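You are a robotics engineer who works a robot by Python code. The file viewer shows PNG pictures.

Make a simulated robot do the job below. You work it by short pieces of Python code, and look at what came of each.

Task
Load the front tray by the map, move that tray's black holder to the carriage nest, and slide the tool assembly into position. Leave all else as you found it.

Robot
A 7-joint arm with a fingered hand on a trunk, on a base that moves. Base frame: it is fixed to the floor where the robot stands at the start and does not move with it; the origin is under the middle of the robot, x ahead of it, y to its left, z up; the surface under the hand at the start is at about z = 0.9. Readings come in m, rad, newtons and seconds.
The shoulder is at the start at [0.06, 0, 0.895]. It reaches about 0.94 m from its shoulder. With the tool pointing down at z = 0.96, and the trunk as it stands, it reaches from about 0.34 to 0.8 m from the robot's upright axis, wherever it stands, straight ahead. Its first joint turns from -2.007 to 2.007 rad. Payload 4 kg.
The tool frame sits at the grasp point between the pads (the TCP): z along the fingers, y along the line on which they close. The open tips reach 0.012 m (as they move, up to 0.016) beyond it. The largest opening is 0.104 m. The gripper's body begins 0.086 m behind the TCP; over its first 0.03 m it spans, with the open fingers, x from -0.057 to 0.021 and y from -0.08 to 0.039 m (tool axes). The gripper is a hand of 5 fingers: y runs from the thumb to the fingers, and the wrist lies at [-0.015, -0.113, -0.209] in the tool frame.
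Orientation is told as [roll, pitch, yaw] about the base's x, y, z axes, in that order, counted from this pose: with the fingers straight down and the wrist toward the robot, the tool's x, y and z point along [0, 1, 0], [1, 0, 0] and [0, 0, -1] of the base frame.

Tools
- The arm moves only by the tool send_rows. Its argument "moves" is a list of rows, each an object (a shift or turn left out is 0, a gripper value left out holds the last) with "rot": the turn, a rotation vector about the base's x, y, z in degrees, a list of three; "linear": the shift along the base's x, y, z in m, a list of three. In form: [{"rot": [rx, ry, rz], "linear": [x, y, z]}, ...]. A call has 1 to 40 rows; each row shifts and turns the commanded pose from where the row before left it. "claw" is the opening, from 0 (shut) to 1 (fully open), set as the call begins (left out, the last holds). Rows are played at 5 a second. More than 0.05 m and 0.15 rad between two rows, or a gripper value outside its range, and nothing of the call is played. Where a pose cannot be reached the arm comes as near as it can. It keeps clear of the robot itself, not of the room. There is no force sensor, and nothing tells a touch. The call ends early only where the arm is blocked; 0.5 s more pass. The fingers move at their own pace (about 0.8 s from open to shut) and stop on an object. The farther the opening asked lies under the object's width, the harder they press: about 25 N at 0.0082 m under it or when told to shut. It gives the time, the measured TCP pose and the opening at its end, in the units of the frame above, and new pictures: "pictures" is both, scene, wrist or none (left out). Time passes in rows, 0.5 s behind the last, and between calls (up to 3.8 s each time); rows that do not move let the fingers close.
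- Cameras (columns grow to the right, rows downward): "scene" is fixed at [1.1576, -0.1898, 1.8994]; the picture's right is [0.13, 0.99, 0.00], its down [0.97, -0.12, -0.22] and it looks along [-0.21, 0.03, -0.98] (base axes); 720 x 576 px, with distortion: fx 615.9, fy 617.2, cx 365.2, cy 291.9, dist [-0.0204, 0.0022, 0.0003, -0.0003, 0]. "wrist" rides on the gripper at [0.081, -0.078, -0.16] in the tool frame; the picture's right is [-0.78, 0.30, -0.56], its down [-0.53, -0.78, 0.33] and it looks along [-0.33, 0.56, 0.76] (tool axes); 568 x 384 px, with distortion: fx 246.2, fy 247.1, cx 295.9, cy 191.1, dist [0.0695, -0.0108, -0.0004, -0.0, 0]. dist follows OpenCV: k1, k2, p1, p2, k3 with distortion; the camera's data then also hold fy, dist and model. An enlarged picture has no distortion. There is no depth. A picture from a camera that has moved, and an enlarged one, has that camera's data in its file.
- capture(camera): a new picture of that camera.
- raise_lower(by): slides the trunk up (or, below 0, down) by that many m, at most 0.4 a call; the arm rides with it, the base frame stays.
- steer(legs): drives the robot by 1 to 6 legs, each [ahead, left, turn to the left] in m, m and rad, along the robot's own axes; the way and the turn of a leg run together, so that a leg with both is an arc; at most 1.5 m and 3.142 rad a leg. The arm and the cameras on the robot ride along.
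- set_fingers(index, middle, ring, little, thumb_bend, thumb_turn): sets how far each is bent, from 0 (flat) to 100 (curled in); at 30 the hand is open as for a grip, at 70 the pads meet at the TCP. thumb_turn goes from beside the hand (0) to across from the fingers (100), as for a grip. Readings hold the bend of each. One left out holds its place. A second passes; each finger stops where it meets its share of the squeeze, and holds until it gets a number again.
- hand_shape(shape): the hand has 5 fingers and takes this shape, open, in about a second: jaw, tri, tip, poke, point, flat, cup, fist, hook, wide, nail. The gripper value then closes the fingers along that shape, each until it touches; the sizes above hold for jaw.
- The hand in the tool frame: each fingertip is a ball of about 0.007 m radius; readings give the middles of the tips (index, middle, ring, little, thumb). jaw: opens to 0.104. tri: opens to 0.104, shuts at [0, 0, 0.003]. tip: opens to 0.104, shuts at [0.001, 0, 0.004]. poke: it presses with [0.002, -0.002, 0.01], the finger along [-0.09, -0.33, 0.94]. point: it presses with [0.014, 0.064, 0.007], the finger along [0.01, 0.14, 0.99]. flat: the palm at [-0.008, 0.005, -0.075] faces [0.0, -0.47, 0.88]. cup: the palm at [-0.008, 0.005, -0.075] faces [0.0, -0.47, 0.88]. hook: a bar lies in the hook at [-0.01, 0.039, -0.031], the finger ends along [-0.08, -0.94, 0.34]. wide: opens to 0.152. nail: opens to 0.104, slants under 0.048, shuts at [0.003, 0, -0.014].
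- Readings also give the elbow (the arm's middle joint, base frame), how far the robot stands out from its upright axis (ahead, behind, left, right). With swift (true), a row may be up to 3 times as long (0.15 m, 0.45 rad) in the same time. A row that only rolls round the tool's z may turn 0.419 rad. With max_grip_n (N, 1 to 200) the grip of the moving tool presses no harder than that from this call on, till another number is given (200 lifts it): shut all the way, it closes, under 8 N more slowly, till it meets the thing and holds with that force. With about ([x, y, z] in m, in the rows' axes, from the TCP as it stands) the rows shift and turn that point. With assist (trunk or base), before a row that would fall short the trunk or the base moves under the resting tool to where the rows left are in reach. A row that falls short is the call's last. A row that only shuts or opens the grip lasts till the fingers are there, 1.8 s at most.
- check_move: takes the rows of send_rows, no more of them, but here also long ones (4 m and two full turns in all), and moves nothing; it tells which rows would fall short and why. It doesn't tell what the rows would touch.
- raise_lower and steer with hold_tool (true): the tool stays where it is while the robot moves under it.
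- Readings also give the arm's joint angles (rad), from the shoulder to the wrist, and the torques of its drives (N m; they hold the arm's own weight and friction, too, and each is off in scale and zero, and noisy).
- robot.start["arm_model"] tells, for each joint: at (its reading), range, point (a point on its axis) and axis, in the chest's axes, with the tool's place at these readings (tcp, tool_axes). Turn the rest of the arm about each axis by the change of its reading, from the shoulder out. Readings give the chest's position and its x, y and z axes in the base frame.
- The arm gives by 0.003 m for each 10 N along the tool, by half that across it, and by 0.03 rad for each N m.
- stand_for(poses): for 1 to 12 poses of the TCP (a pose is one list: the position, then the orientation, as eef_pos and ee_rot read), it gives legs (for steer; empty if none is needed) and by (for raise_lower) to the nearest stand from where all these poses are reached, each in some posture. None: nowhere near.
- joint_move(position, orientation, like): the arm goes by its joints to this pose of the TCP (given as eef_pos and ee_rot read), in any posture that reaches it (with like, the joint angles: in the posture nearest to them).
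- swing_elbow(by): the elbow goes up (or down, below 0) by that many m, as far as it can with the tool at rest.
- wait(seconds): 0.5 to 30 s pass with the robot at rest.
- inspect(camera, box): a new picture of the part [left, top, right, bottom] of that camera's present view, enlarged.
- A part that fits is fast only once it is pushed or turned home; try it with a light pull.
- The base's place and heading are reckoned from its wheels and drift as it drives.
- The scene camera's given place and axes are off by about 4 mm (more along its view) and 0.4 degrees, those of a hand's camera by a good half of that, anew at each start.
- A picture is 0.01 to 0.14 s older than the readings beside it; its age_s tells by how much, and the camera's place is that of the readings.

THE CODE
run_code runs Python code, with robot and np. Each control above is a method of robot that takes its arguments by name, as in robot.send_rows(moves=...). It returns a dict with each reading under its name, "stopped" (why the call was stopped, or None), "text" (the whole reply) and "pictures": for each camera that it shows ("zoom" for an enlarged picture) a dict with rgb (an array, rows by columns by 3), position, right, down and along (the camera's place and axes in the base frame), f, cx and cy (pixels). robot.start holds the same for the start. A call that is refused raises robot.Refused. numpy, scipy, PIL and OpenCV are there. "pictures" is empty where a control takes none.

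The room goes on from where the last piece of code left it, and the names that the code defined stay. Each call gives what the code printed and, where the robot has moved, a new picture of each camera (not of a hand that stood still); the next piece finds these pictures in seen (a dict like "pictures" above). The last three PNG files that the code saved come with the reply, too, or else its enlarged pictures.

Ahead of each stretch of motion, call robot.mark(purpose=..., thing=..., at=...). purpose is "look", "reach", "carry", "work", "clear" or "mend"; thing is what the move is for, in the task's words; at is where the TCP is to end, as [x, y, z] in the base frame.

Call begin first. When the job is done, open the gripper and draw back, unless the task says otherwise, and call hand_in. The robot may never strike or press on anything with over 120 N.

Request:
begin()

```text
The code runs in /workdir/runs/start0.
time_s: 0.0
eef_pos: [0.5145, -0.0419, 1.1379]
ee_rot: [0.0, 0.0, 0.0]
finger_gap: 0.1038
shape: jaw
bend: [30.0, 30.0, 30.0, 30.0, 30.0, 97.0]
fingertips: [[0.0056, 0.0581, 0.0024], [-0.0109, 0.0589, 0.005], [-0.0286, 0.059, 0.0002], [-0.0432, 0.057, -0.0192], [0.0002, -0.0594, 0.0025]]
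joint angles: [0.122, 0.03, -0.047, 1.243, 0.11, 1.232, -0.173]
joint torques: [-1.05, -7.85, -0.3, -7.96, 0.18, -1.04, 0.03]
elbow: [0.0692, -0.0009, 1.2447]
trunk travel left (down, up): [-0.475, 0.515]
robot x, y, heading: [-0.0012, -0.0035, -0.001]
stands out: [0.59, 0.276, 0.276, 0.276]
chest position: [0.0008, 0.0001, 0.8949]
chest axes: [[1.0, 0.0, -0.0008], [0.0, 1.0, -0.0005], [0.0008, 0.0005, 1.0]]
at 0 s; pictures: scene, wrist
```

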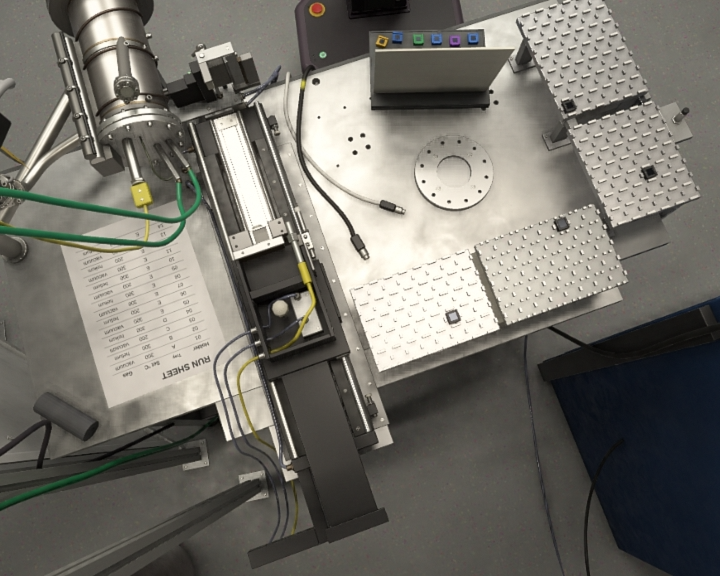

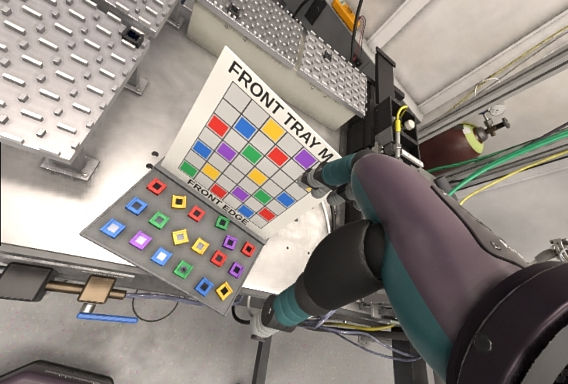

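```python
print(robot.start.keys())
for k,v in robot.start.items():
    if k not in ('pictures','text'): print(k, v)
for c,p in robot.start['pictures'].items():
    print(c, {k:(v if k!='rgb' else v.shape) for k,v in p.items()})
from PIL import Image
def save(p,name):
    Image.fromarray(p['rgb'].astype(np.uint8)).save(name)
r=robot.inspect(camera='wrist',box=[150,30,350,250]); save(r['pictures']['zoom'],'a.png')
print({k:(v if k!='rgb' else v.shape) for k,v in r['pictures']['zoom'].items()})
r=robot.inspect(camera='wrist',box=[70,160,280,320]); save(r['pictures']['zoom'],'b.png')
r=robot.inspect(camera='scene',box=[340,0,720,300]); save(r['pictures']['zoom'],'c.png')
```

```text
dict_keys(['stopped', 'text', 'time_s', 'eef_pos', 'ee_rot', 'finger_gap', 'shape', 'bend', 'fingertips', 'joint angles', 'joint torques', 'elbow', 'trunk travel left (down, up)', 'robot x, y, heading', 'stands out', 'chest position', 'chest axes', 'pictures', 'arm_model'])
stopped None
time_s 0.0
eef_pos [0.5145, -0.0419, 1.1379]
ee_rot [0.0, 0.0, 0.0]
finger_gap 0.1038
shape jaw
bend [30.0, 30.0, 30.0, 30.0, 30.0, 97.0]
fingertips [[0.0056, 0.0581, 0.0024], [-0.0109, 0.0589, 0.005], [-0.0286, 0.059, 0.0002], [-0.0432, 0.057, -0.0192], [0.0002, -0.0594, 0.0025]]
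joint angles [0.122, 0.03, -0.047, 1.243, 0.11, 1.232, -0.173]
joint torques [-1.05, -7.85, -0.3, -7.96, 0.18, -1.04, 0.03]
elbow [0.0692, -0.0009, 1.2447]
trunk travel left (down, up) [-0.475, 0.515]
robot x, y, heading [-0.0012, -0.0035, -0.001]
stands out [0.59, 0.276, 0.276, 0.276]
chest position [0.0008, 0.0001, 0.8949]
chest axes [[1.0, 0.0, -0.0008], [0.0, 1.0, -0.0005], [0.0008, 0.0005, 1.0]]
arm_model {'at': [0.12287, 0.0295, -0.048, 1.24337, 0.10978, 1.23203, -0.17261], 'range': [[-1.95477, 1.95477], [-0.31416, 2.70526], [-2.56563, 2.56563], [0.03491, 2.6529], [-2.86234, 2.86234], [-2.00713, 2.00713], [-3.00197, 3.00197]], 'point': [[0.0593, -0.0004, -0.0998], [0.0592, -0.0004, 0.0002], [0.0622, -0.0009, 0.1051], [0.0692, -0.0019, 0.35], [0.1747, -0.0201, 0.383], [0.3988, -0.0587, 0.453], [0.441, -0.0587, 0.3972]], 'axis': [[0.0008, 0.0005, -1.0], [0.1226, 0.9925, 0.0006], [0.0284, -0.0041, 0.9996], [0.17, 0.9854, -0.0008], [0.9418, -0.1623, 0.2943], [0.1372, 0.9851, 0.1039], [0.6024, 0.0003, -0.7982]], 'slides': [False, False, False, False, False, False, False], 'tcp': [0.5124, -0.0436, 0.2439], 'tool_axes': [[0.0001, 1.0, 0.0004], [1.0, -0.0001, 0.0007], [0.0007, 0.0004, -1.0]]}
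scene {'position': array([ 1.1576, -0.1898,  1.8994]), 'right': array([0.1258, 0.9921, 0.    ]), 'down': array([ 0.9688, -0.1229, -0.2152]), 'along': array([-0.2135,  0.0271, -0.9766]), 'f': 615.9, 'cx': 365.2, 'cy': 291.9, 'fy': 617.2, 'dist': array([-0.0204,  0.0022,  0.0003, -0.0003,  0.    ]), 'model': 'radial', 'age_s': 0.113, 'rgb': (576, 720, 3)}
wrist {'position': array([0.436 , 0.0372, 1.2963]), 'right': array([ 0.2973, -0.7748,  0.5579]), 'down': array([-0.7762, -0.5364, -0.3315]), 'along': array([ 0.5561, -0.3345, -0.7608]), 'f': 246.2, 'cx': 295.9, 'cy': 191.1, 'fy': 247.1, 'dist': array([ 0.0695, -0.0108, -0.0004, -0.    ,  0.    ]), 'model': 'radial', 'age_s': 0.033, 'rgb': (384, 568, 3)}
{'position': array([0.436 , 0.0372, 1.2963]), 'right': array([ 0.2973, -0.7748,  0.5579]), 'down': array([-0.7762, -0.5364, -0.3315]), 'along': array([ 0.5561, -0.3345, -0.7608]), 'f': 439.8, 'cx': 363.0, 'cy': 278.6, 'age_s': 0.033, 'rgb': (383, 568, 3)}
at 0 s; pictures: a.png, b.png, c.png
```

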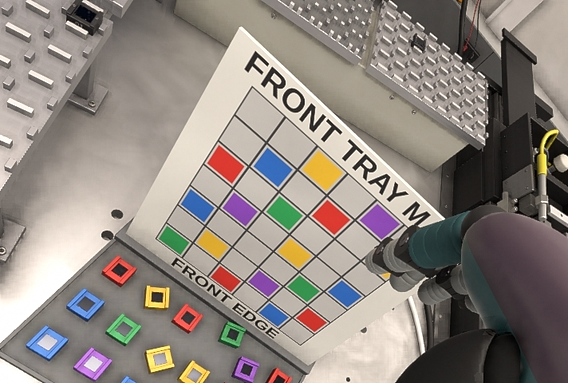

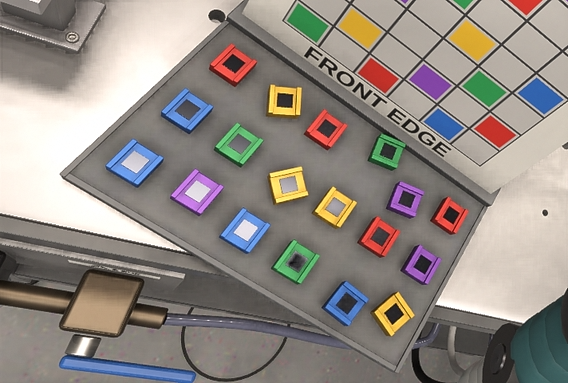

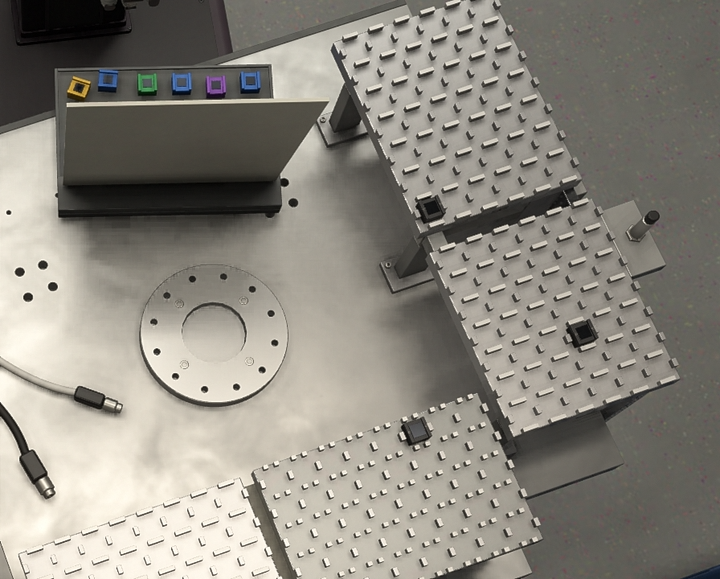

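```python
r=robot.inspect(camera='scene',box=[160,30,400,290]); save(r['pictures']['zoom'],'a.png')
r=robot.inspect(camera='scene',box=[200,220,400,420]); save(r['pictures']['zoom'],'b.png')
r=robot.inspect(camera='scene',box=[340,180,660,400]); save(r['pictures']['zoom'],'c.png')
```

```text
at 0 s; pictures: a.png, b.png, c.png
```

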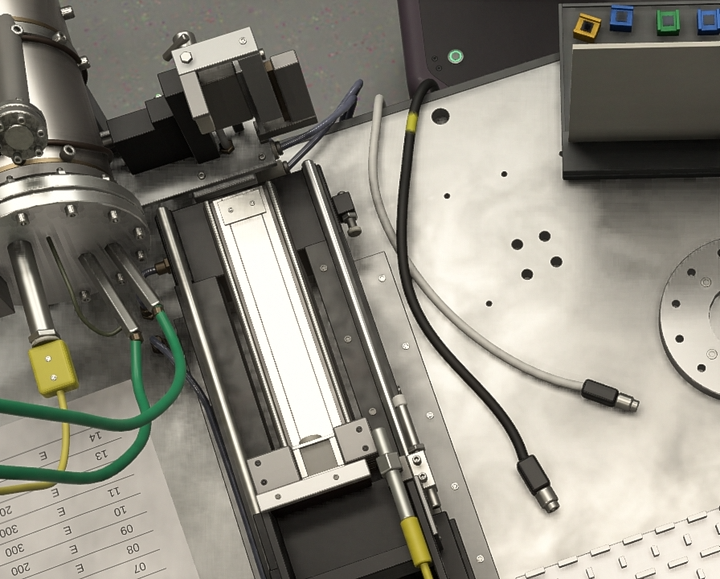

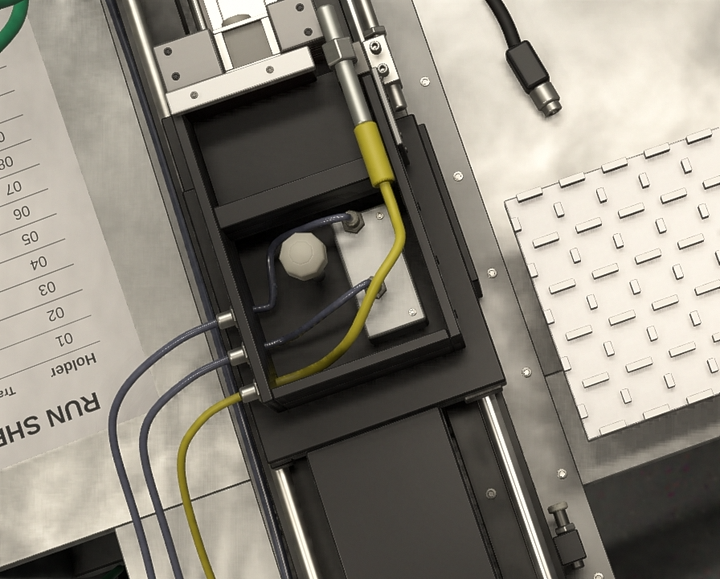

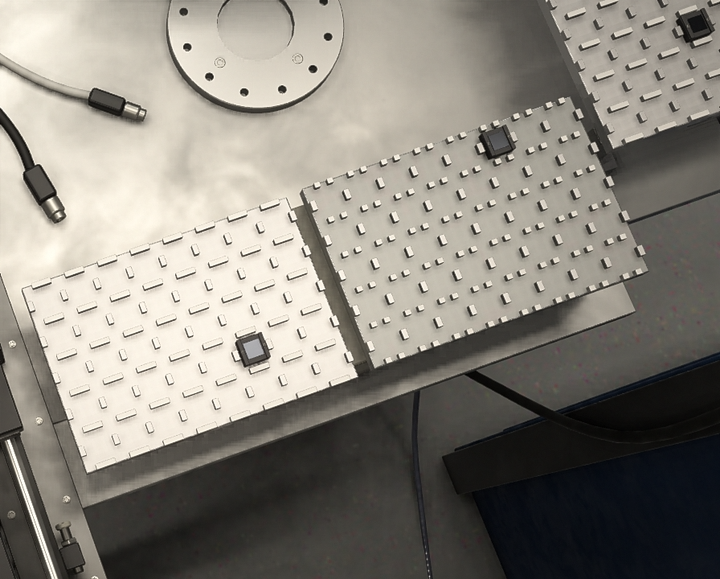

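```python
r=robot.inspect(camera='scene',box=[500,0,670,136]); save(r['pictures']['zoom'],'a.png')
r=robot.inspect(camera='scene',box=[550,90,720,240]); save(r['pictures']['zoom'],'b.png')
r=robot.inspect(camera='wrist',box=[0,0,200,190]); save(r['pictures']['zoom'],'c.png')
```

```text
at 0 s; pictures: a.png, b.png, c.png
```

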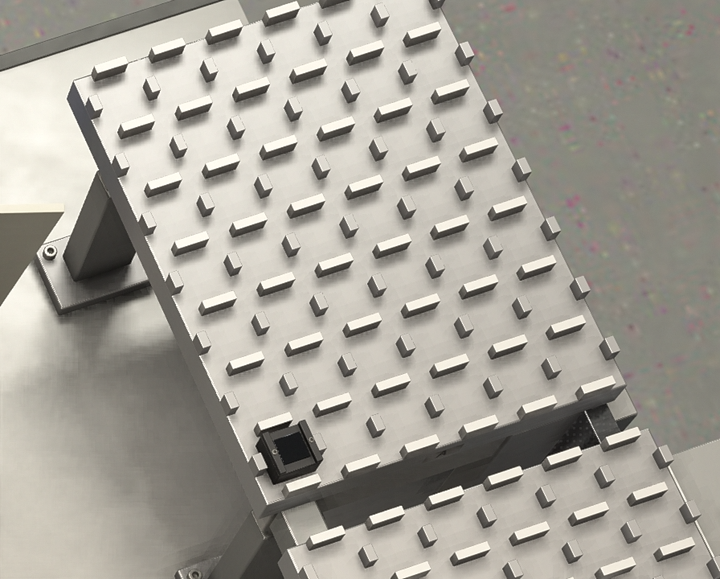

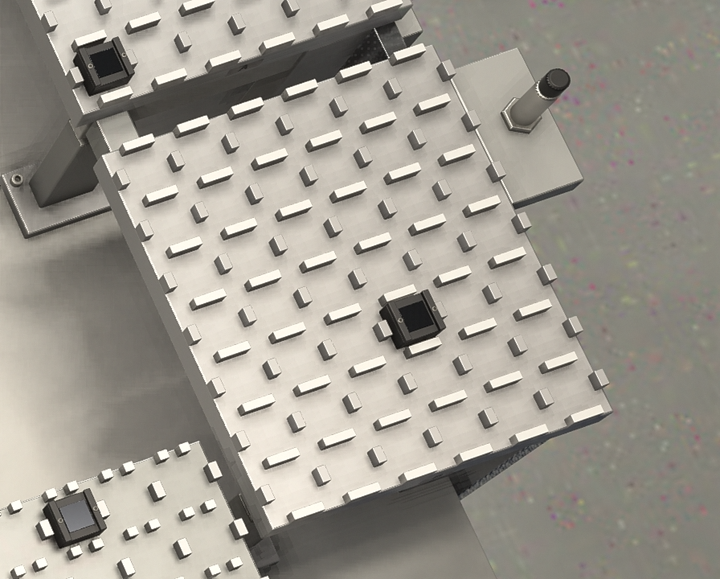

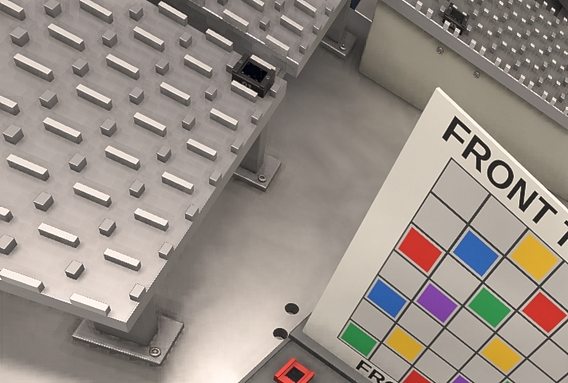

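```python
r=robot.inspect(camera='scene',box=[340,240,510,380]); save(r['pictures']['zoom'],'a.png')
r=robot.inspect(camera='scene',box=[465,195,635,335]); save(r['pictures']['zoom'],'b.png')
r=robot.inspect(camera='wrist',box=[170,70,350,240]); save(r['pictures']['zoom'],'c.png')
```

```text
at 0 s; pictures: a.png, b.png, c.png
```

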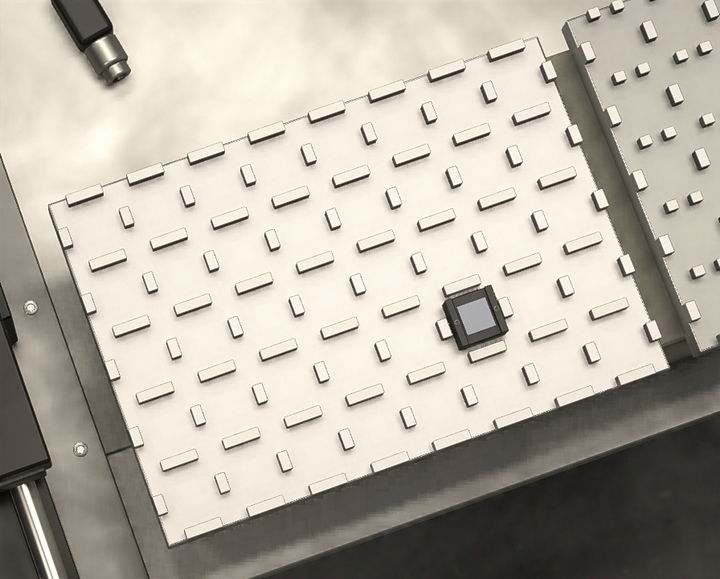

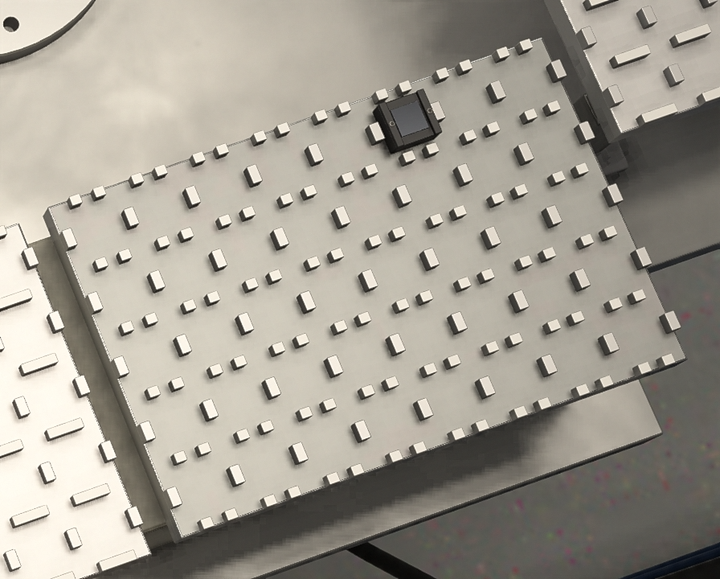

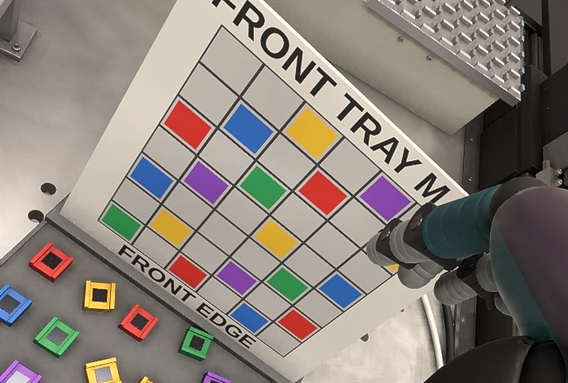

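```python
import cv2
z=r['pictures']['zoom']
print({k:(v if k!='rgb' else v.shape) for k,v in z.items()})
img=z['rgb'].astype(np.uint8)
big=cv2.resize(img,None,fx=2.5,fy=2.5,interpolation=cv2.INTER_CUBIC)
Image.fromarray(big).save('a.png')
# cell centres: (col,row)->px
src=np.array([[186,124],[248,128],[311,132],[384,198],[120,220],[296,323],[247,317],[339,289]],float)
dst=np.array([[0,2],[1,1],[2,0],[4,0],[0,6],[5,5],[4,6],[5,3]],float)
```

```text
{'position': array([0.436 , 0.0372, 1.2963]), 'right': array([ 0.2973, -0.7748,  0.5579]), 'down': array([-0.7762, -0.5364, -0.3315]), 'along': array([ 0.5561, -0.3345, -0.7608]), 'f': 564.1, 'cx': 363.8, 'cy': 271.6, 'age_s': 0.033, 'rgb': (383, 568, 3)}
at 0 s; pictures: a.png
```

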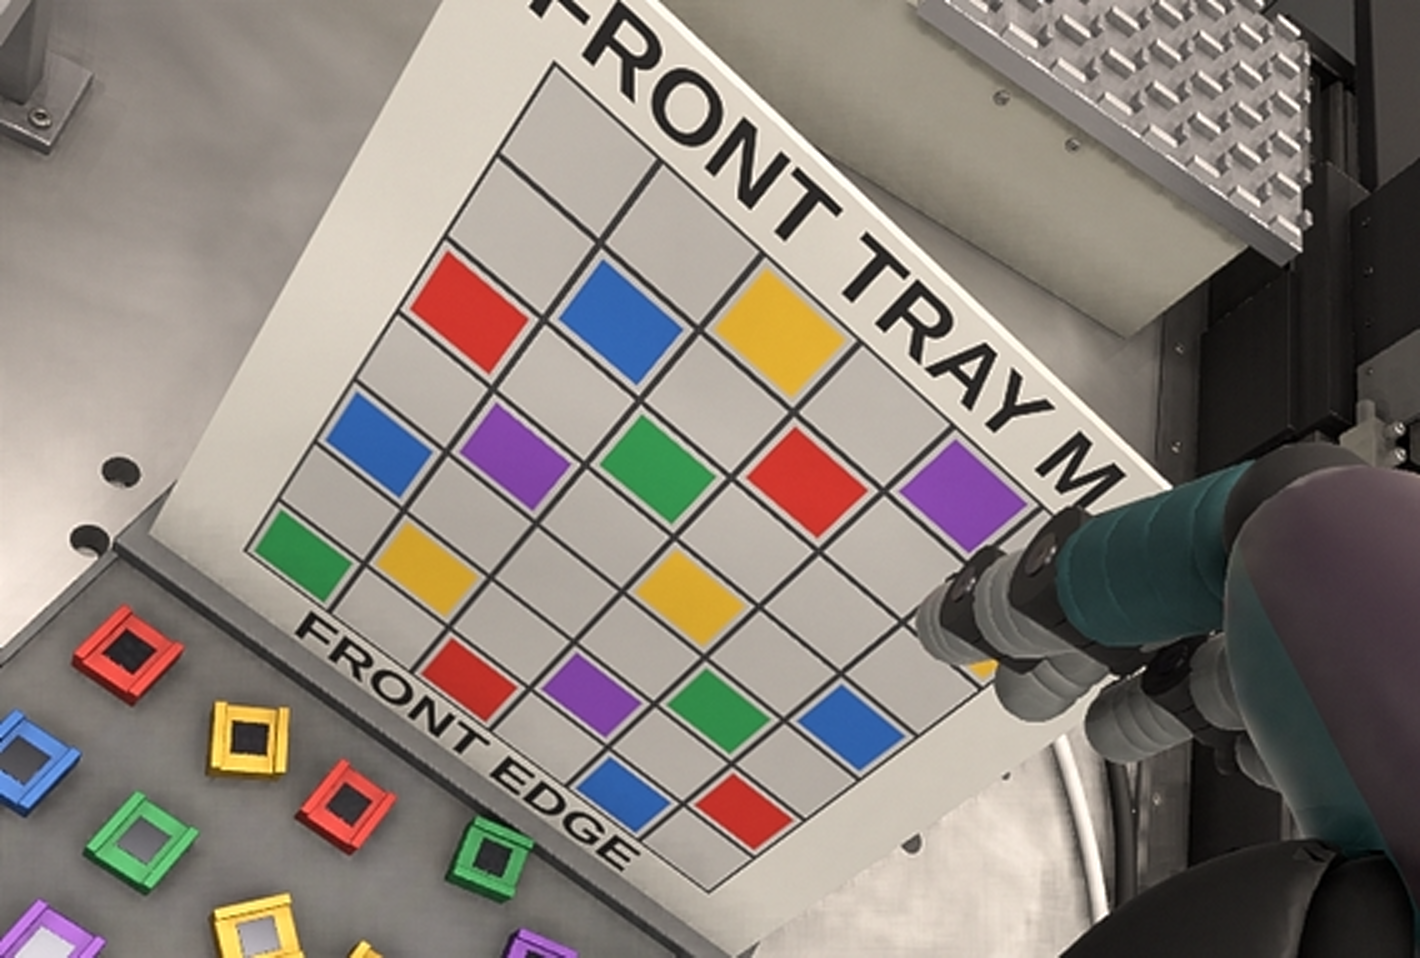

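```python
H,_=cv2.findHomography(src,(dst+0.5)*90+90)
print(cv2.perspectiveTransform(src[None],H)[0]/90-1.5)
w=cv2.warpPerspective(img,H,(720,850),flags=cv2.INTER_CUBIC)
Image.fromarray(w).save('a.png')
```

```text
[[-1.61571588e-02  2.02135528e+00]
 [ 1.00925292e+00  9.88806419e-01]
 [ 1.99864034e+00 -9.53479910e-03]
 [ 4.01202205e+00  1.46806649e-02]
 [ 5.45003180e-03  5.98466832e+00]
 [ 4.99479627e+00  4.98585232e+00]
 [ 4.00939870e+00  6.02877722e+00]
 [ 4.98659685e+00  2.98539457e+00]]
at 0 s; pictures: a.png
```

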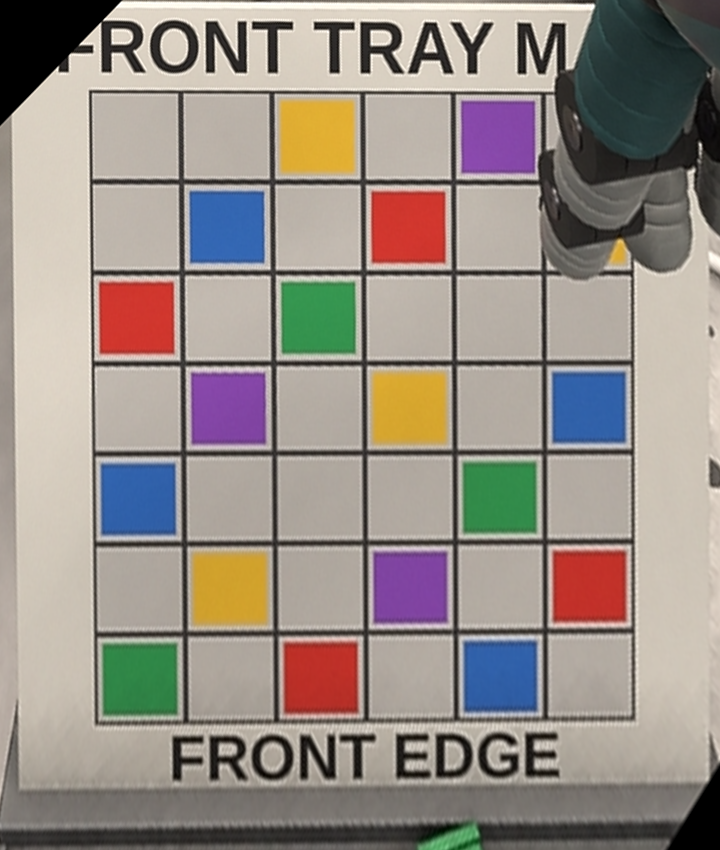

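```python
def ray(p,u,v):
    f=p['f']; fy=p.get('fy',f)
    if 'dist' in p and p['dist'] is not None:
        K=np.array([[f,0,p['cx']],[0,fy,p['cy']],[0,0,1.]])
        x,y=cv2.undistortPoints(np.array([[[u,v]]],float),K,np.array(p['dist'],float))[0,0]
    else:
        x,y=(u-p['cx'])/f,(v-p['cy'])/fy
    d=np.array(p['along'])+x*np.array(p['right'])+y*np.array(p['down'])
    return np.array(p['position'],float),d/np.linalg.norm(d)
def onz(p,u,v,z):
    o,d=ray(p,u,v); return o+d*(z-o[2])/d[2]
def proj(p,X):
    X=np.atleast_2d(X)-np.array(p['position'])
    x=X@np.array(p['right']);y=X@np.array(p['down']);z=X@np.array(p['along'])
    x=x/z;y=y/z
    if 'dist' in p and p['dist'] is not None:
        k1,k2,p1,p2,k3=p['dist'];r2=x*x+y*y;s=1+k1*r2+k2*r2*r2+k3*r2**3
        x,y=x*s+2*p1*x*y+p2*(r2+2*x*x),y*s+p1*(r2+2*y*y)+2*p2*x*y
    return np.c_[p['cx']+p['f']*x,p['cy']+p.get('fy',p['f'])*y]
def tri(obs):
    A=np.zeros((3,3));b=np.zeros(3);R=[]
    for p,u,v in obs:
        o,d=ray(p,u,v);M=np.eye(3)-np.outer(d,d);A+=M;b+=M@o;R.append((o,M))
    X=np.linalg.solve(A,b)
    return X,[round(float(np.linalg.norm(M@(X-o))),4) for o,M in R]
def zoom(cam,box,name=None,scale=1):
    z=robot.inspect(camera=cam,box=[int(b) for b in box])['pictures']['zoom']
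    if name:
        im=z['rgb'].astype(np.uint8)
        if scale!=1: im=cv2.resize(im,None,fx=scale,fy=scale,interpolation=cv2.INTER_CUBIC)
        Image.fromarray(im).save(name)
    return z
np.set_printoptions(precision=4,suppress=True,linewidth=150)
zs1=zoom('scene',[530,60,650,156],'a.png')
zw1=zoom('wrist',[70,0,165,64],'b.png')
zs2=zoom('scene',[365,0,495,104],'c.png')
```

```text
at 0 s; pictures: a.png, b.png, c.png
```

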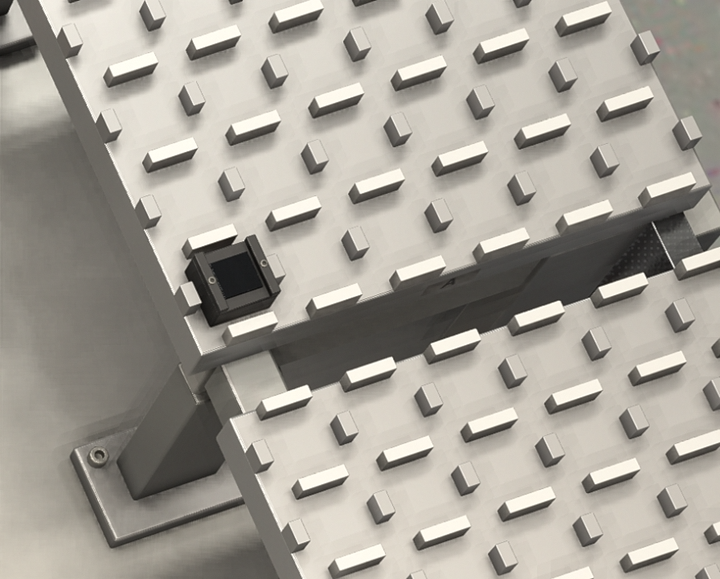

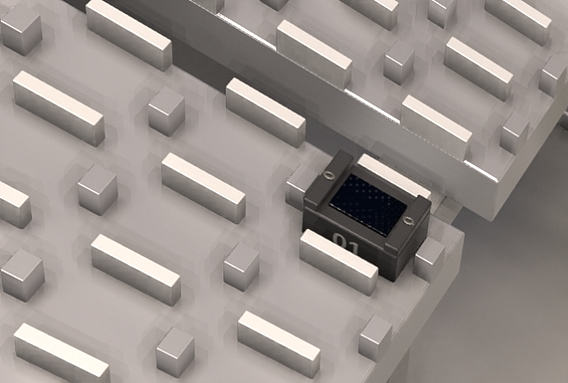

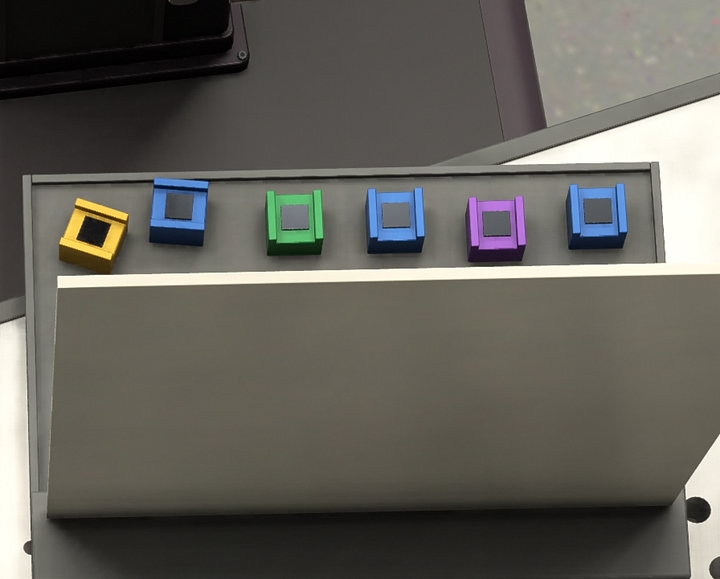

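```python
zw2=zoom('wrist',[90,205,185,269],'a.png',2)
zw3=zoom('wrist',[160,245,255,309],'b.png',2)
zs3=zoom('scene',[200,190,320,286],'c.png',1.5)
```

```text
at 0 s; pictures: a.png, b.png, c.png
```

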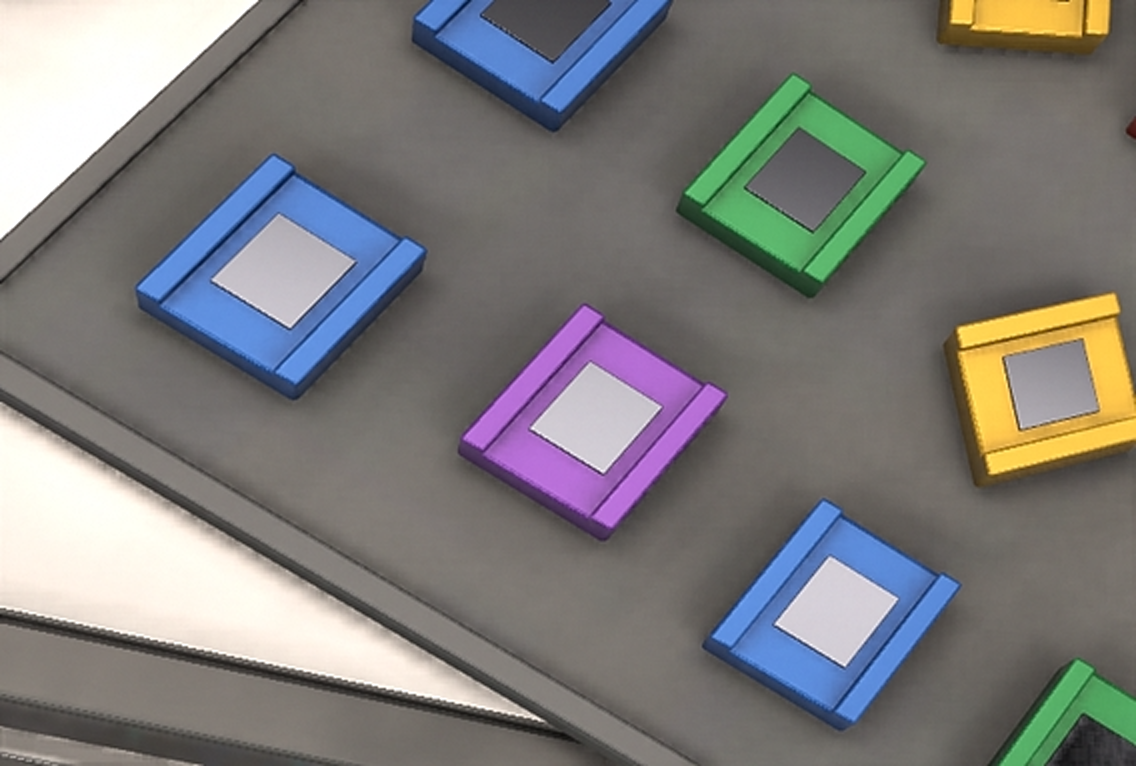

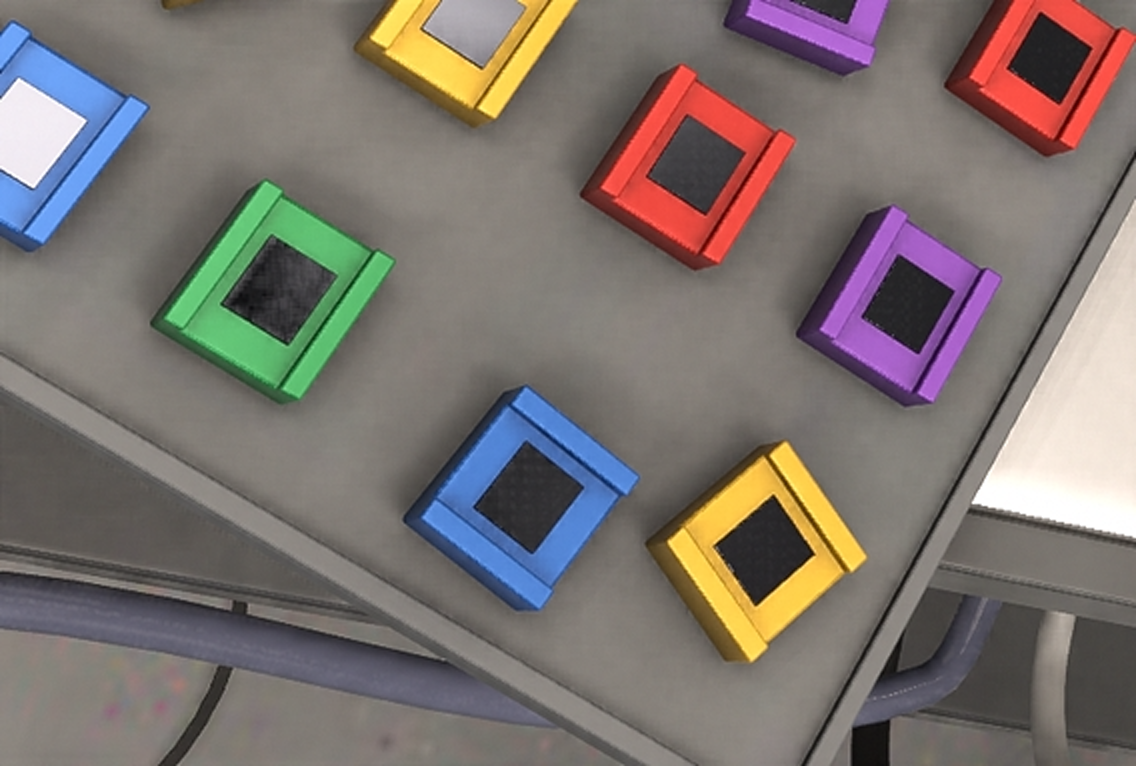

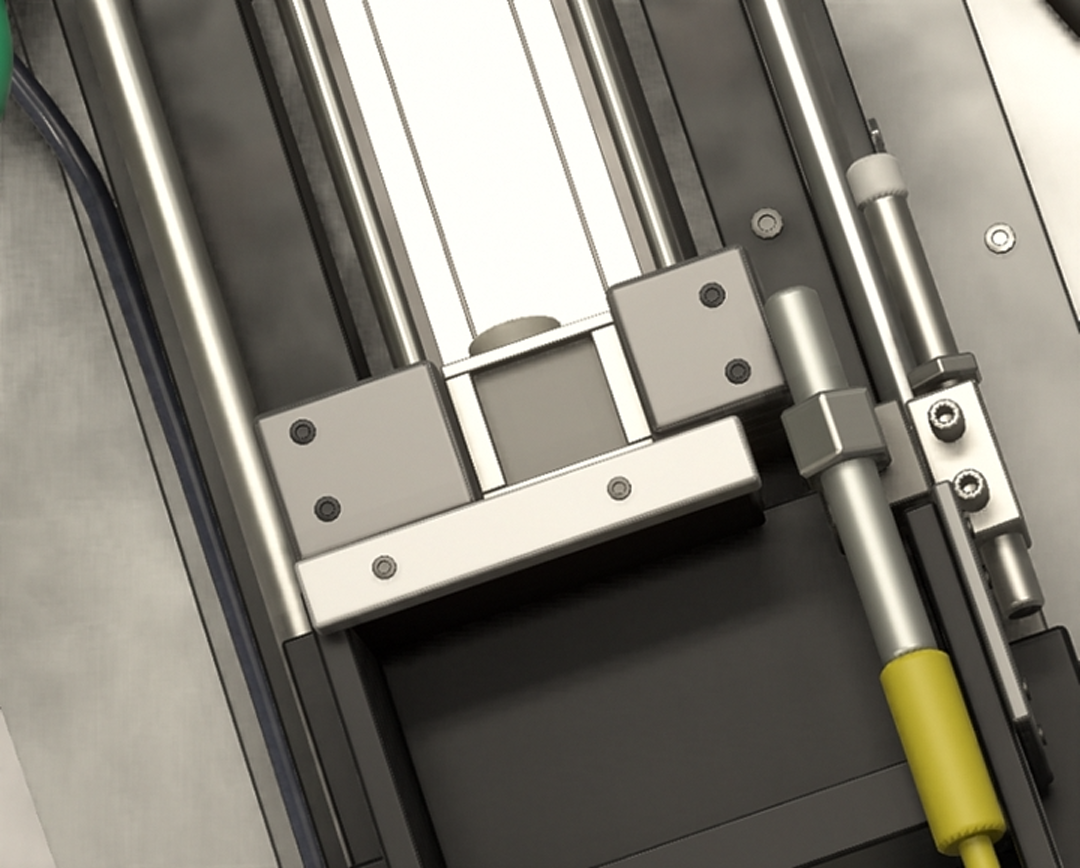

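```python
def ds(u,v,s): return ((u+.5)/s-.5,(v+.5)/s-.5)
pairs=[((zw2,284,271),(598,210)),((zw2,596,418),(497,223)),((zw2,837,611),(395,215)),((zw3,280,288),(295,216)),((zw3,529,496),(179,205)),((zw3,764,549),(94,231))]
for (zw,u,v),(a,b) in pairs:
    print(tri([(zw,*ds(u,v,2)),(zs2,a,b)]))
print(tri([(zw1,408,220),(zs1,212,280)]),tri([(zw1,329,175),(zs1,264,263)]))
zw4=zoom('wrist',[0,0,200,190])
print('foot',tri([(zw4,262,179),(zs1,98,457)]))
zs4=zoom('scene',[500,0,620,96],'a.png',1.5)
zw5=zoom('wrist',[0,60,140,155],'b.png',2)
zw6=zoom('wrist',[0,0,140,95],'c.png',2)
```

```text
(array([0.5074, 0.0844, 0.9253]), [0.0031, 0.0031])
(array([0.5077, 0.0516, 0.9253]), [0.0027, 0.0027])
(array([0.5007, 0.0199, 0.9255]), [0.0022, 0.0022])
(array([ 0.4973, -0.012 ,  0.9261]), [0.0019, 0.0019])
(array([ 0.4886, -0.0482,  0.926 ]), [0.0014, 0.0014])
(array([ 0.4939, -0.0764,  0.9252]), [0.0013, 0.0013])
(array([0.7039, 0.1856, 1.0085]), [0.0037, 0.0037]) (array([0.7008, 0.2004, 1.0084]), [0.0038, 0.0038])
foot (array([0.706 , 0.1821, 0.9115]), [0.004, 0.004])
at 0 s; pictures: a.png, b.png, c.png
```

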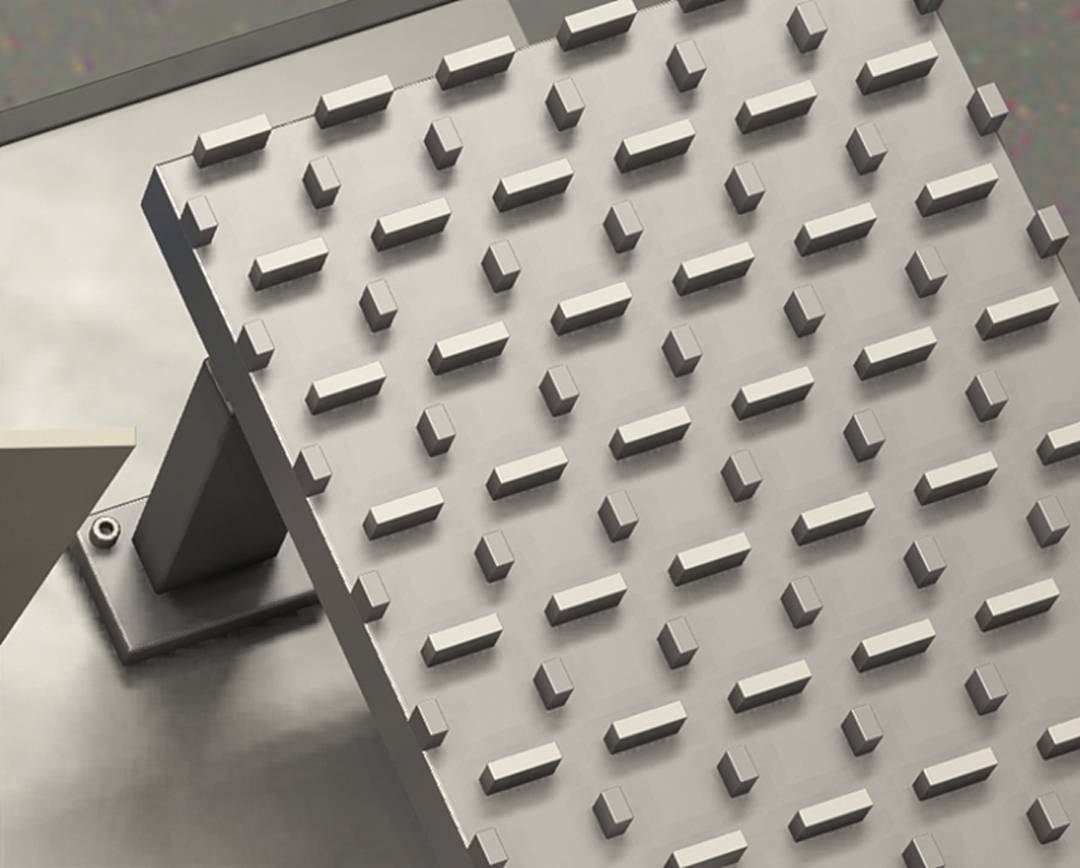

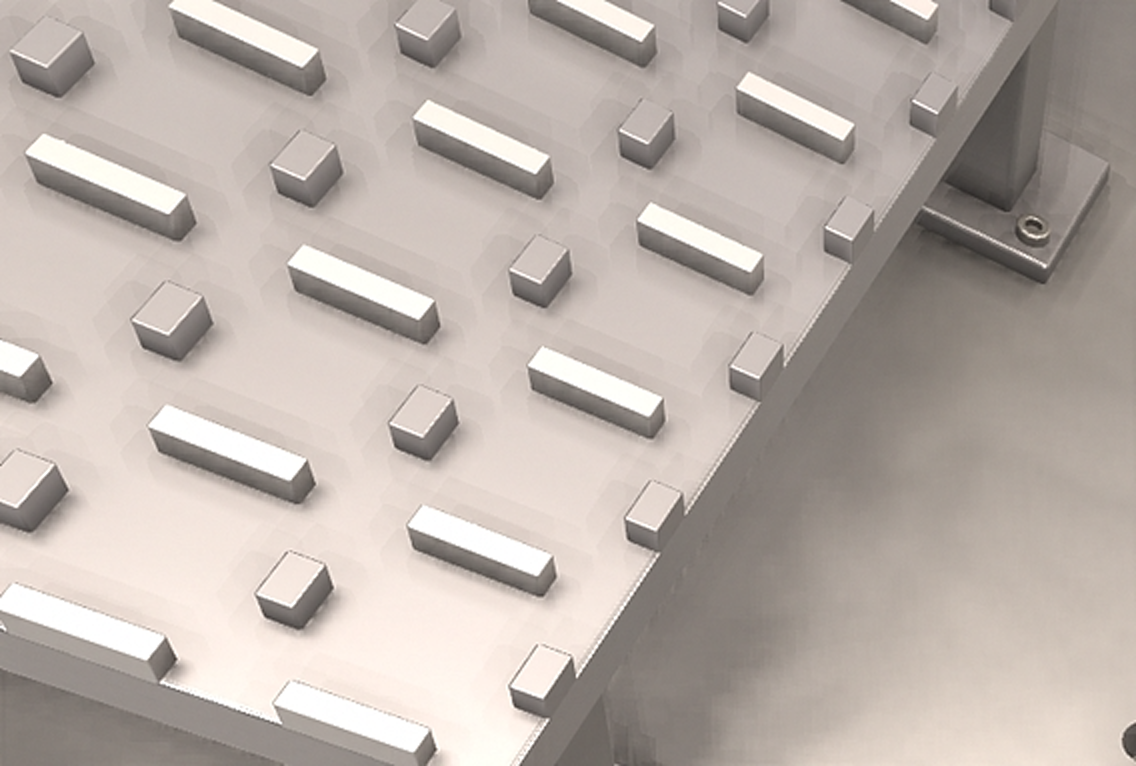

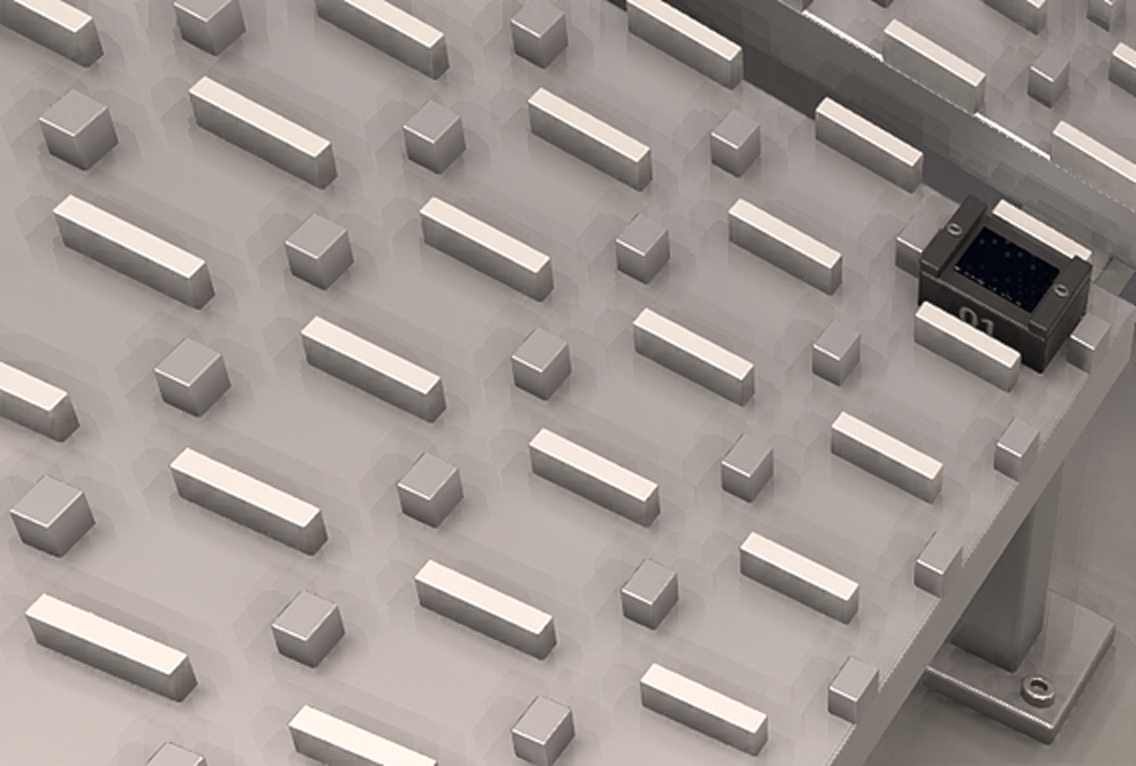

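```python
import time
from scipy.optimize import least_squares
from scipy.spatial.transform import Rotation as Rot
S={(0,0):(234,134),(0,1):(356,94),(1,0):(290,257),(1,1):(413,217),(2,0):(347,381),(2,1):(470,341),(2,2):(593,301),(3,0):(405,507),(3,1):(528,466),(4,0):(463,633)}
W={(0,0):(358,714),(0,1):(88,617),(1,0):(483,540),(1,1):(232,445),(2,0):(598,383),(2,1):(364,283),(2,2):(105,175),(3,0):(702,240),(3,1):(484,141),(4,0):(796,107)}
for k in S:
    print(k,tri([(zs4,*ds(*S[k],1.5)),(zw5,*ds(*W[k],2))]))
for zz in (0.995,1.0,1.005):
    print(zz,onz(zs3,*ds(548,408,1.5),zz), onz(robot.start['pictures']['scene'],280,309,zz+.05))
t=time.time(); z=zoom('wrist',[0,0,95,64]); print(time.time()-t, z['f'],z['rgb'].shape)
t=time.time(); z=zoom('wrist',[260,160,355,224]); print(time.time()-t, z['f'],z['rgb'].shape)
t=time.time(); z=zoom('wrist',[280,170,327,202]); print(time.time()-t, z['f'],z['rgb'].shape)
```

```text
(0, 0) (array([0.5301, 0.1547, 1.0069]), [0.0036, 0.0036])
(0, 1) (array([0.5251, 0.1784, 1.0071]), [0.0038, 0.0038])
(1, 0) (array([0.5563, 0.1607, 1.006 ]), [0.0035, 0.0035])
(1, 1) (array([0.551 , 0.1846, 1.0056]), [0.0039, 0.0039])
(2, 0) (array([0.5826, 0.1665, 1.0054]), [0.0036, 0.0036])
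(2, 1) (array([0.5776, 0.1904, 1.0053]), [0.0037, 0.0037])
(2, 2) (array([0.5723, 0.2146, 1.0049]), [0.0038, 0.0038])
(3, 0) (array([0.6091, 0.1724, 1.0047]), [0.0036, 0.0036])
(3, 1) (array([0.6039, 0.1962, 1.0046]), [0.0038, 0.0038])
(4, 0) (array([0.6356, 0.1782, 1.0046]), [0.0035, 0.0035])
0.995 [ 0.8512 -0.3125  0.995 ] [ 0.9802 -0.2886  1.045 ]
1.0 [ 0.8529 -0.3118  1.    ] [ 0.9812 -0.288   1.05  ]
1.005 [ 0.8546 -0.3112  1.005 ] [ 0.9822 -0.2874  1.055 ]
1.2252352237701416 1533.0 (383, 568, 3)
0.9323720932006836 1476.9 (383, 568, 3)
0.8797159194946289 2957.8 (383, 568, 3)
at 0 s; pictures: 024_zoom.png, 025_zoom.png, 026_zoom.png
```

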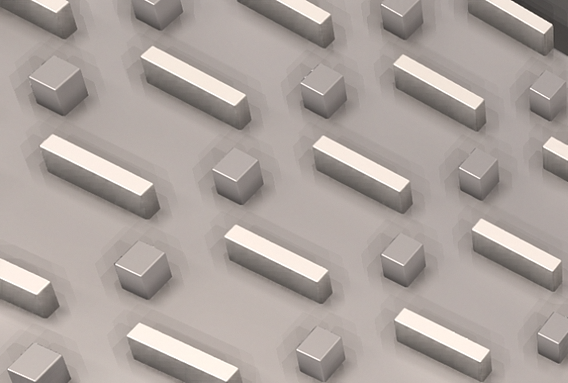

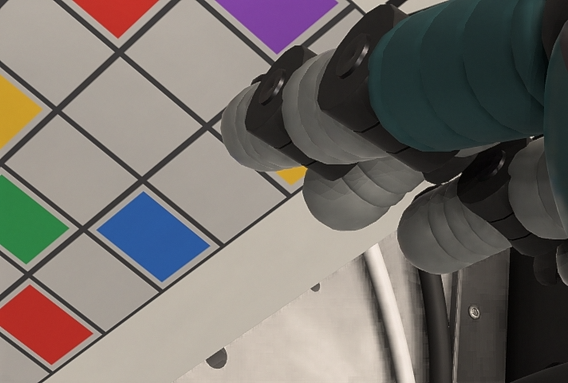

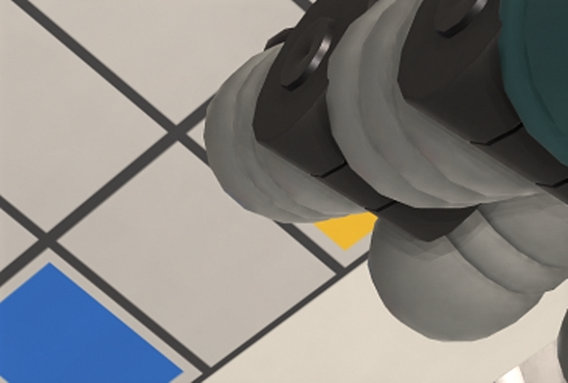

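```python
from scipy import ndimage as ndi
W0=robot.start['pictures']['wrist']; S0=robot.start['pictures']['scene']
def onz_many(p,uv,z):
    uv=np.asarray(uv,float)
    assert 'dist' not in p
    d=np.array(p['along'])[None]+((uv[:,0:1]-p['cx'])/p['f'])*np.array(p['right'])[None]+((uv[:,1:2]-p['cy'])/p['f'])*np.array(p['down'])[None]
    o=np.array(p['position']);return o+d*((z-o[2])/d[:,2:3])
def ortho(ps,x0,x1,y0,y1,z,res=0.0002):
    # top view as the robot sees it: up=+x, left=+y
    xs=np.arange(x1,x0,-res);ys=np.arange(y1,y0,-res)
    X,Y=np.meshgrid(xs,ys,indexing='ij');P=np.c_[X.ravel(),Y.ravel(),np.full(X.size,z)]
    out=np.zeros(X.shape+(3,),np.uint8)
    for p in ps:
        uv=proj(p,P).astype(np.float32).reshape(X.shape+(2,))
        im=cv2.remap(p['rgb'].astype(np.uint8),uv[...,0],uv[...,1],cv2.INTER_CUBIC)
        h,w=p['rgb'].shape[:2]
        m=(uv[...,0]>1)&(uv[...,0]<w-2)&(uv[...,1]>1)&(uv[...,1]<h-2)
        out[m]=im[m]
    return out
kz=[zw2,zw3]+[zoom('wrist',b) for b in ([120,170,215,234],[180,205,275,269],[130,215,225,279])]
o=ortho([W0]+kz,0.47,0.61,-0.11,0.12,0.9255)
Image.fromarray(o).save('a.png')
zc=zoom('wrist',[150,30,350,250]); 
zs5=zoom('scene',[360,10,530,146],'b.png',1.5)
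print(tri([(zc,240,26),(zs5,*ds(0,0,1))]))
```

```text
(array([ 0.5883, -0.0294,  1.168 ]), [0.0979, 0.0979])
at 0 s; pictures: a.png, b.png
```

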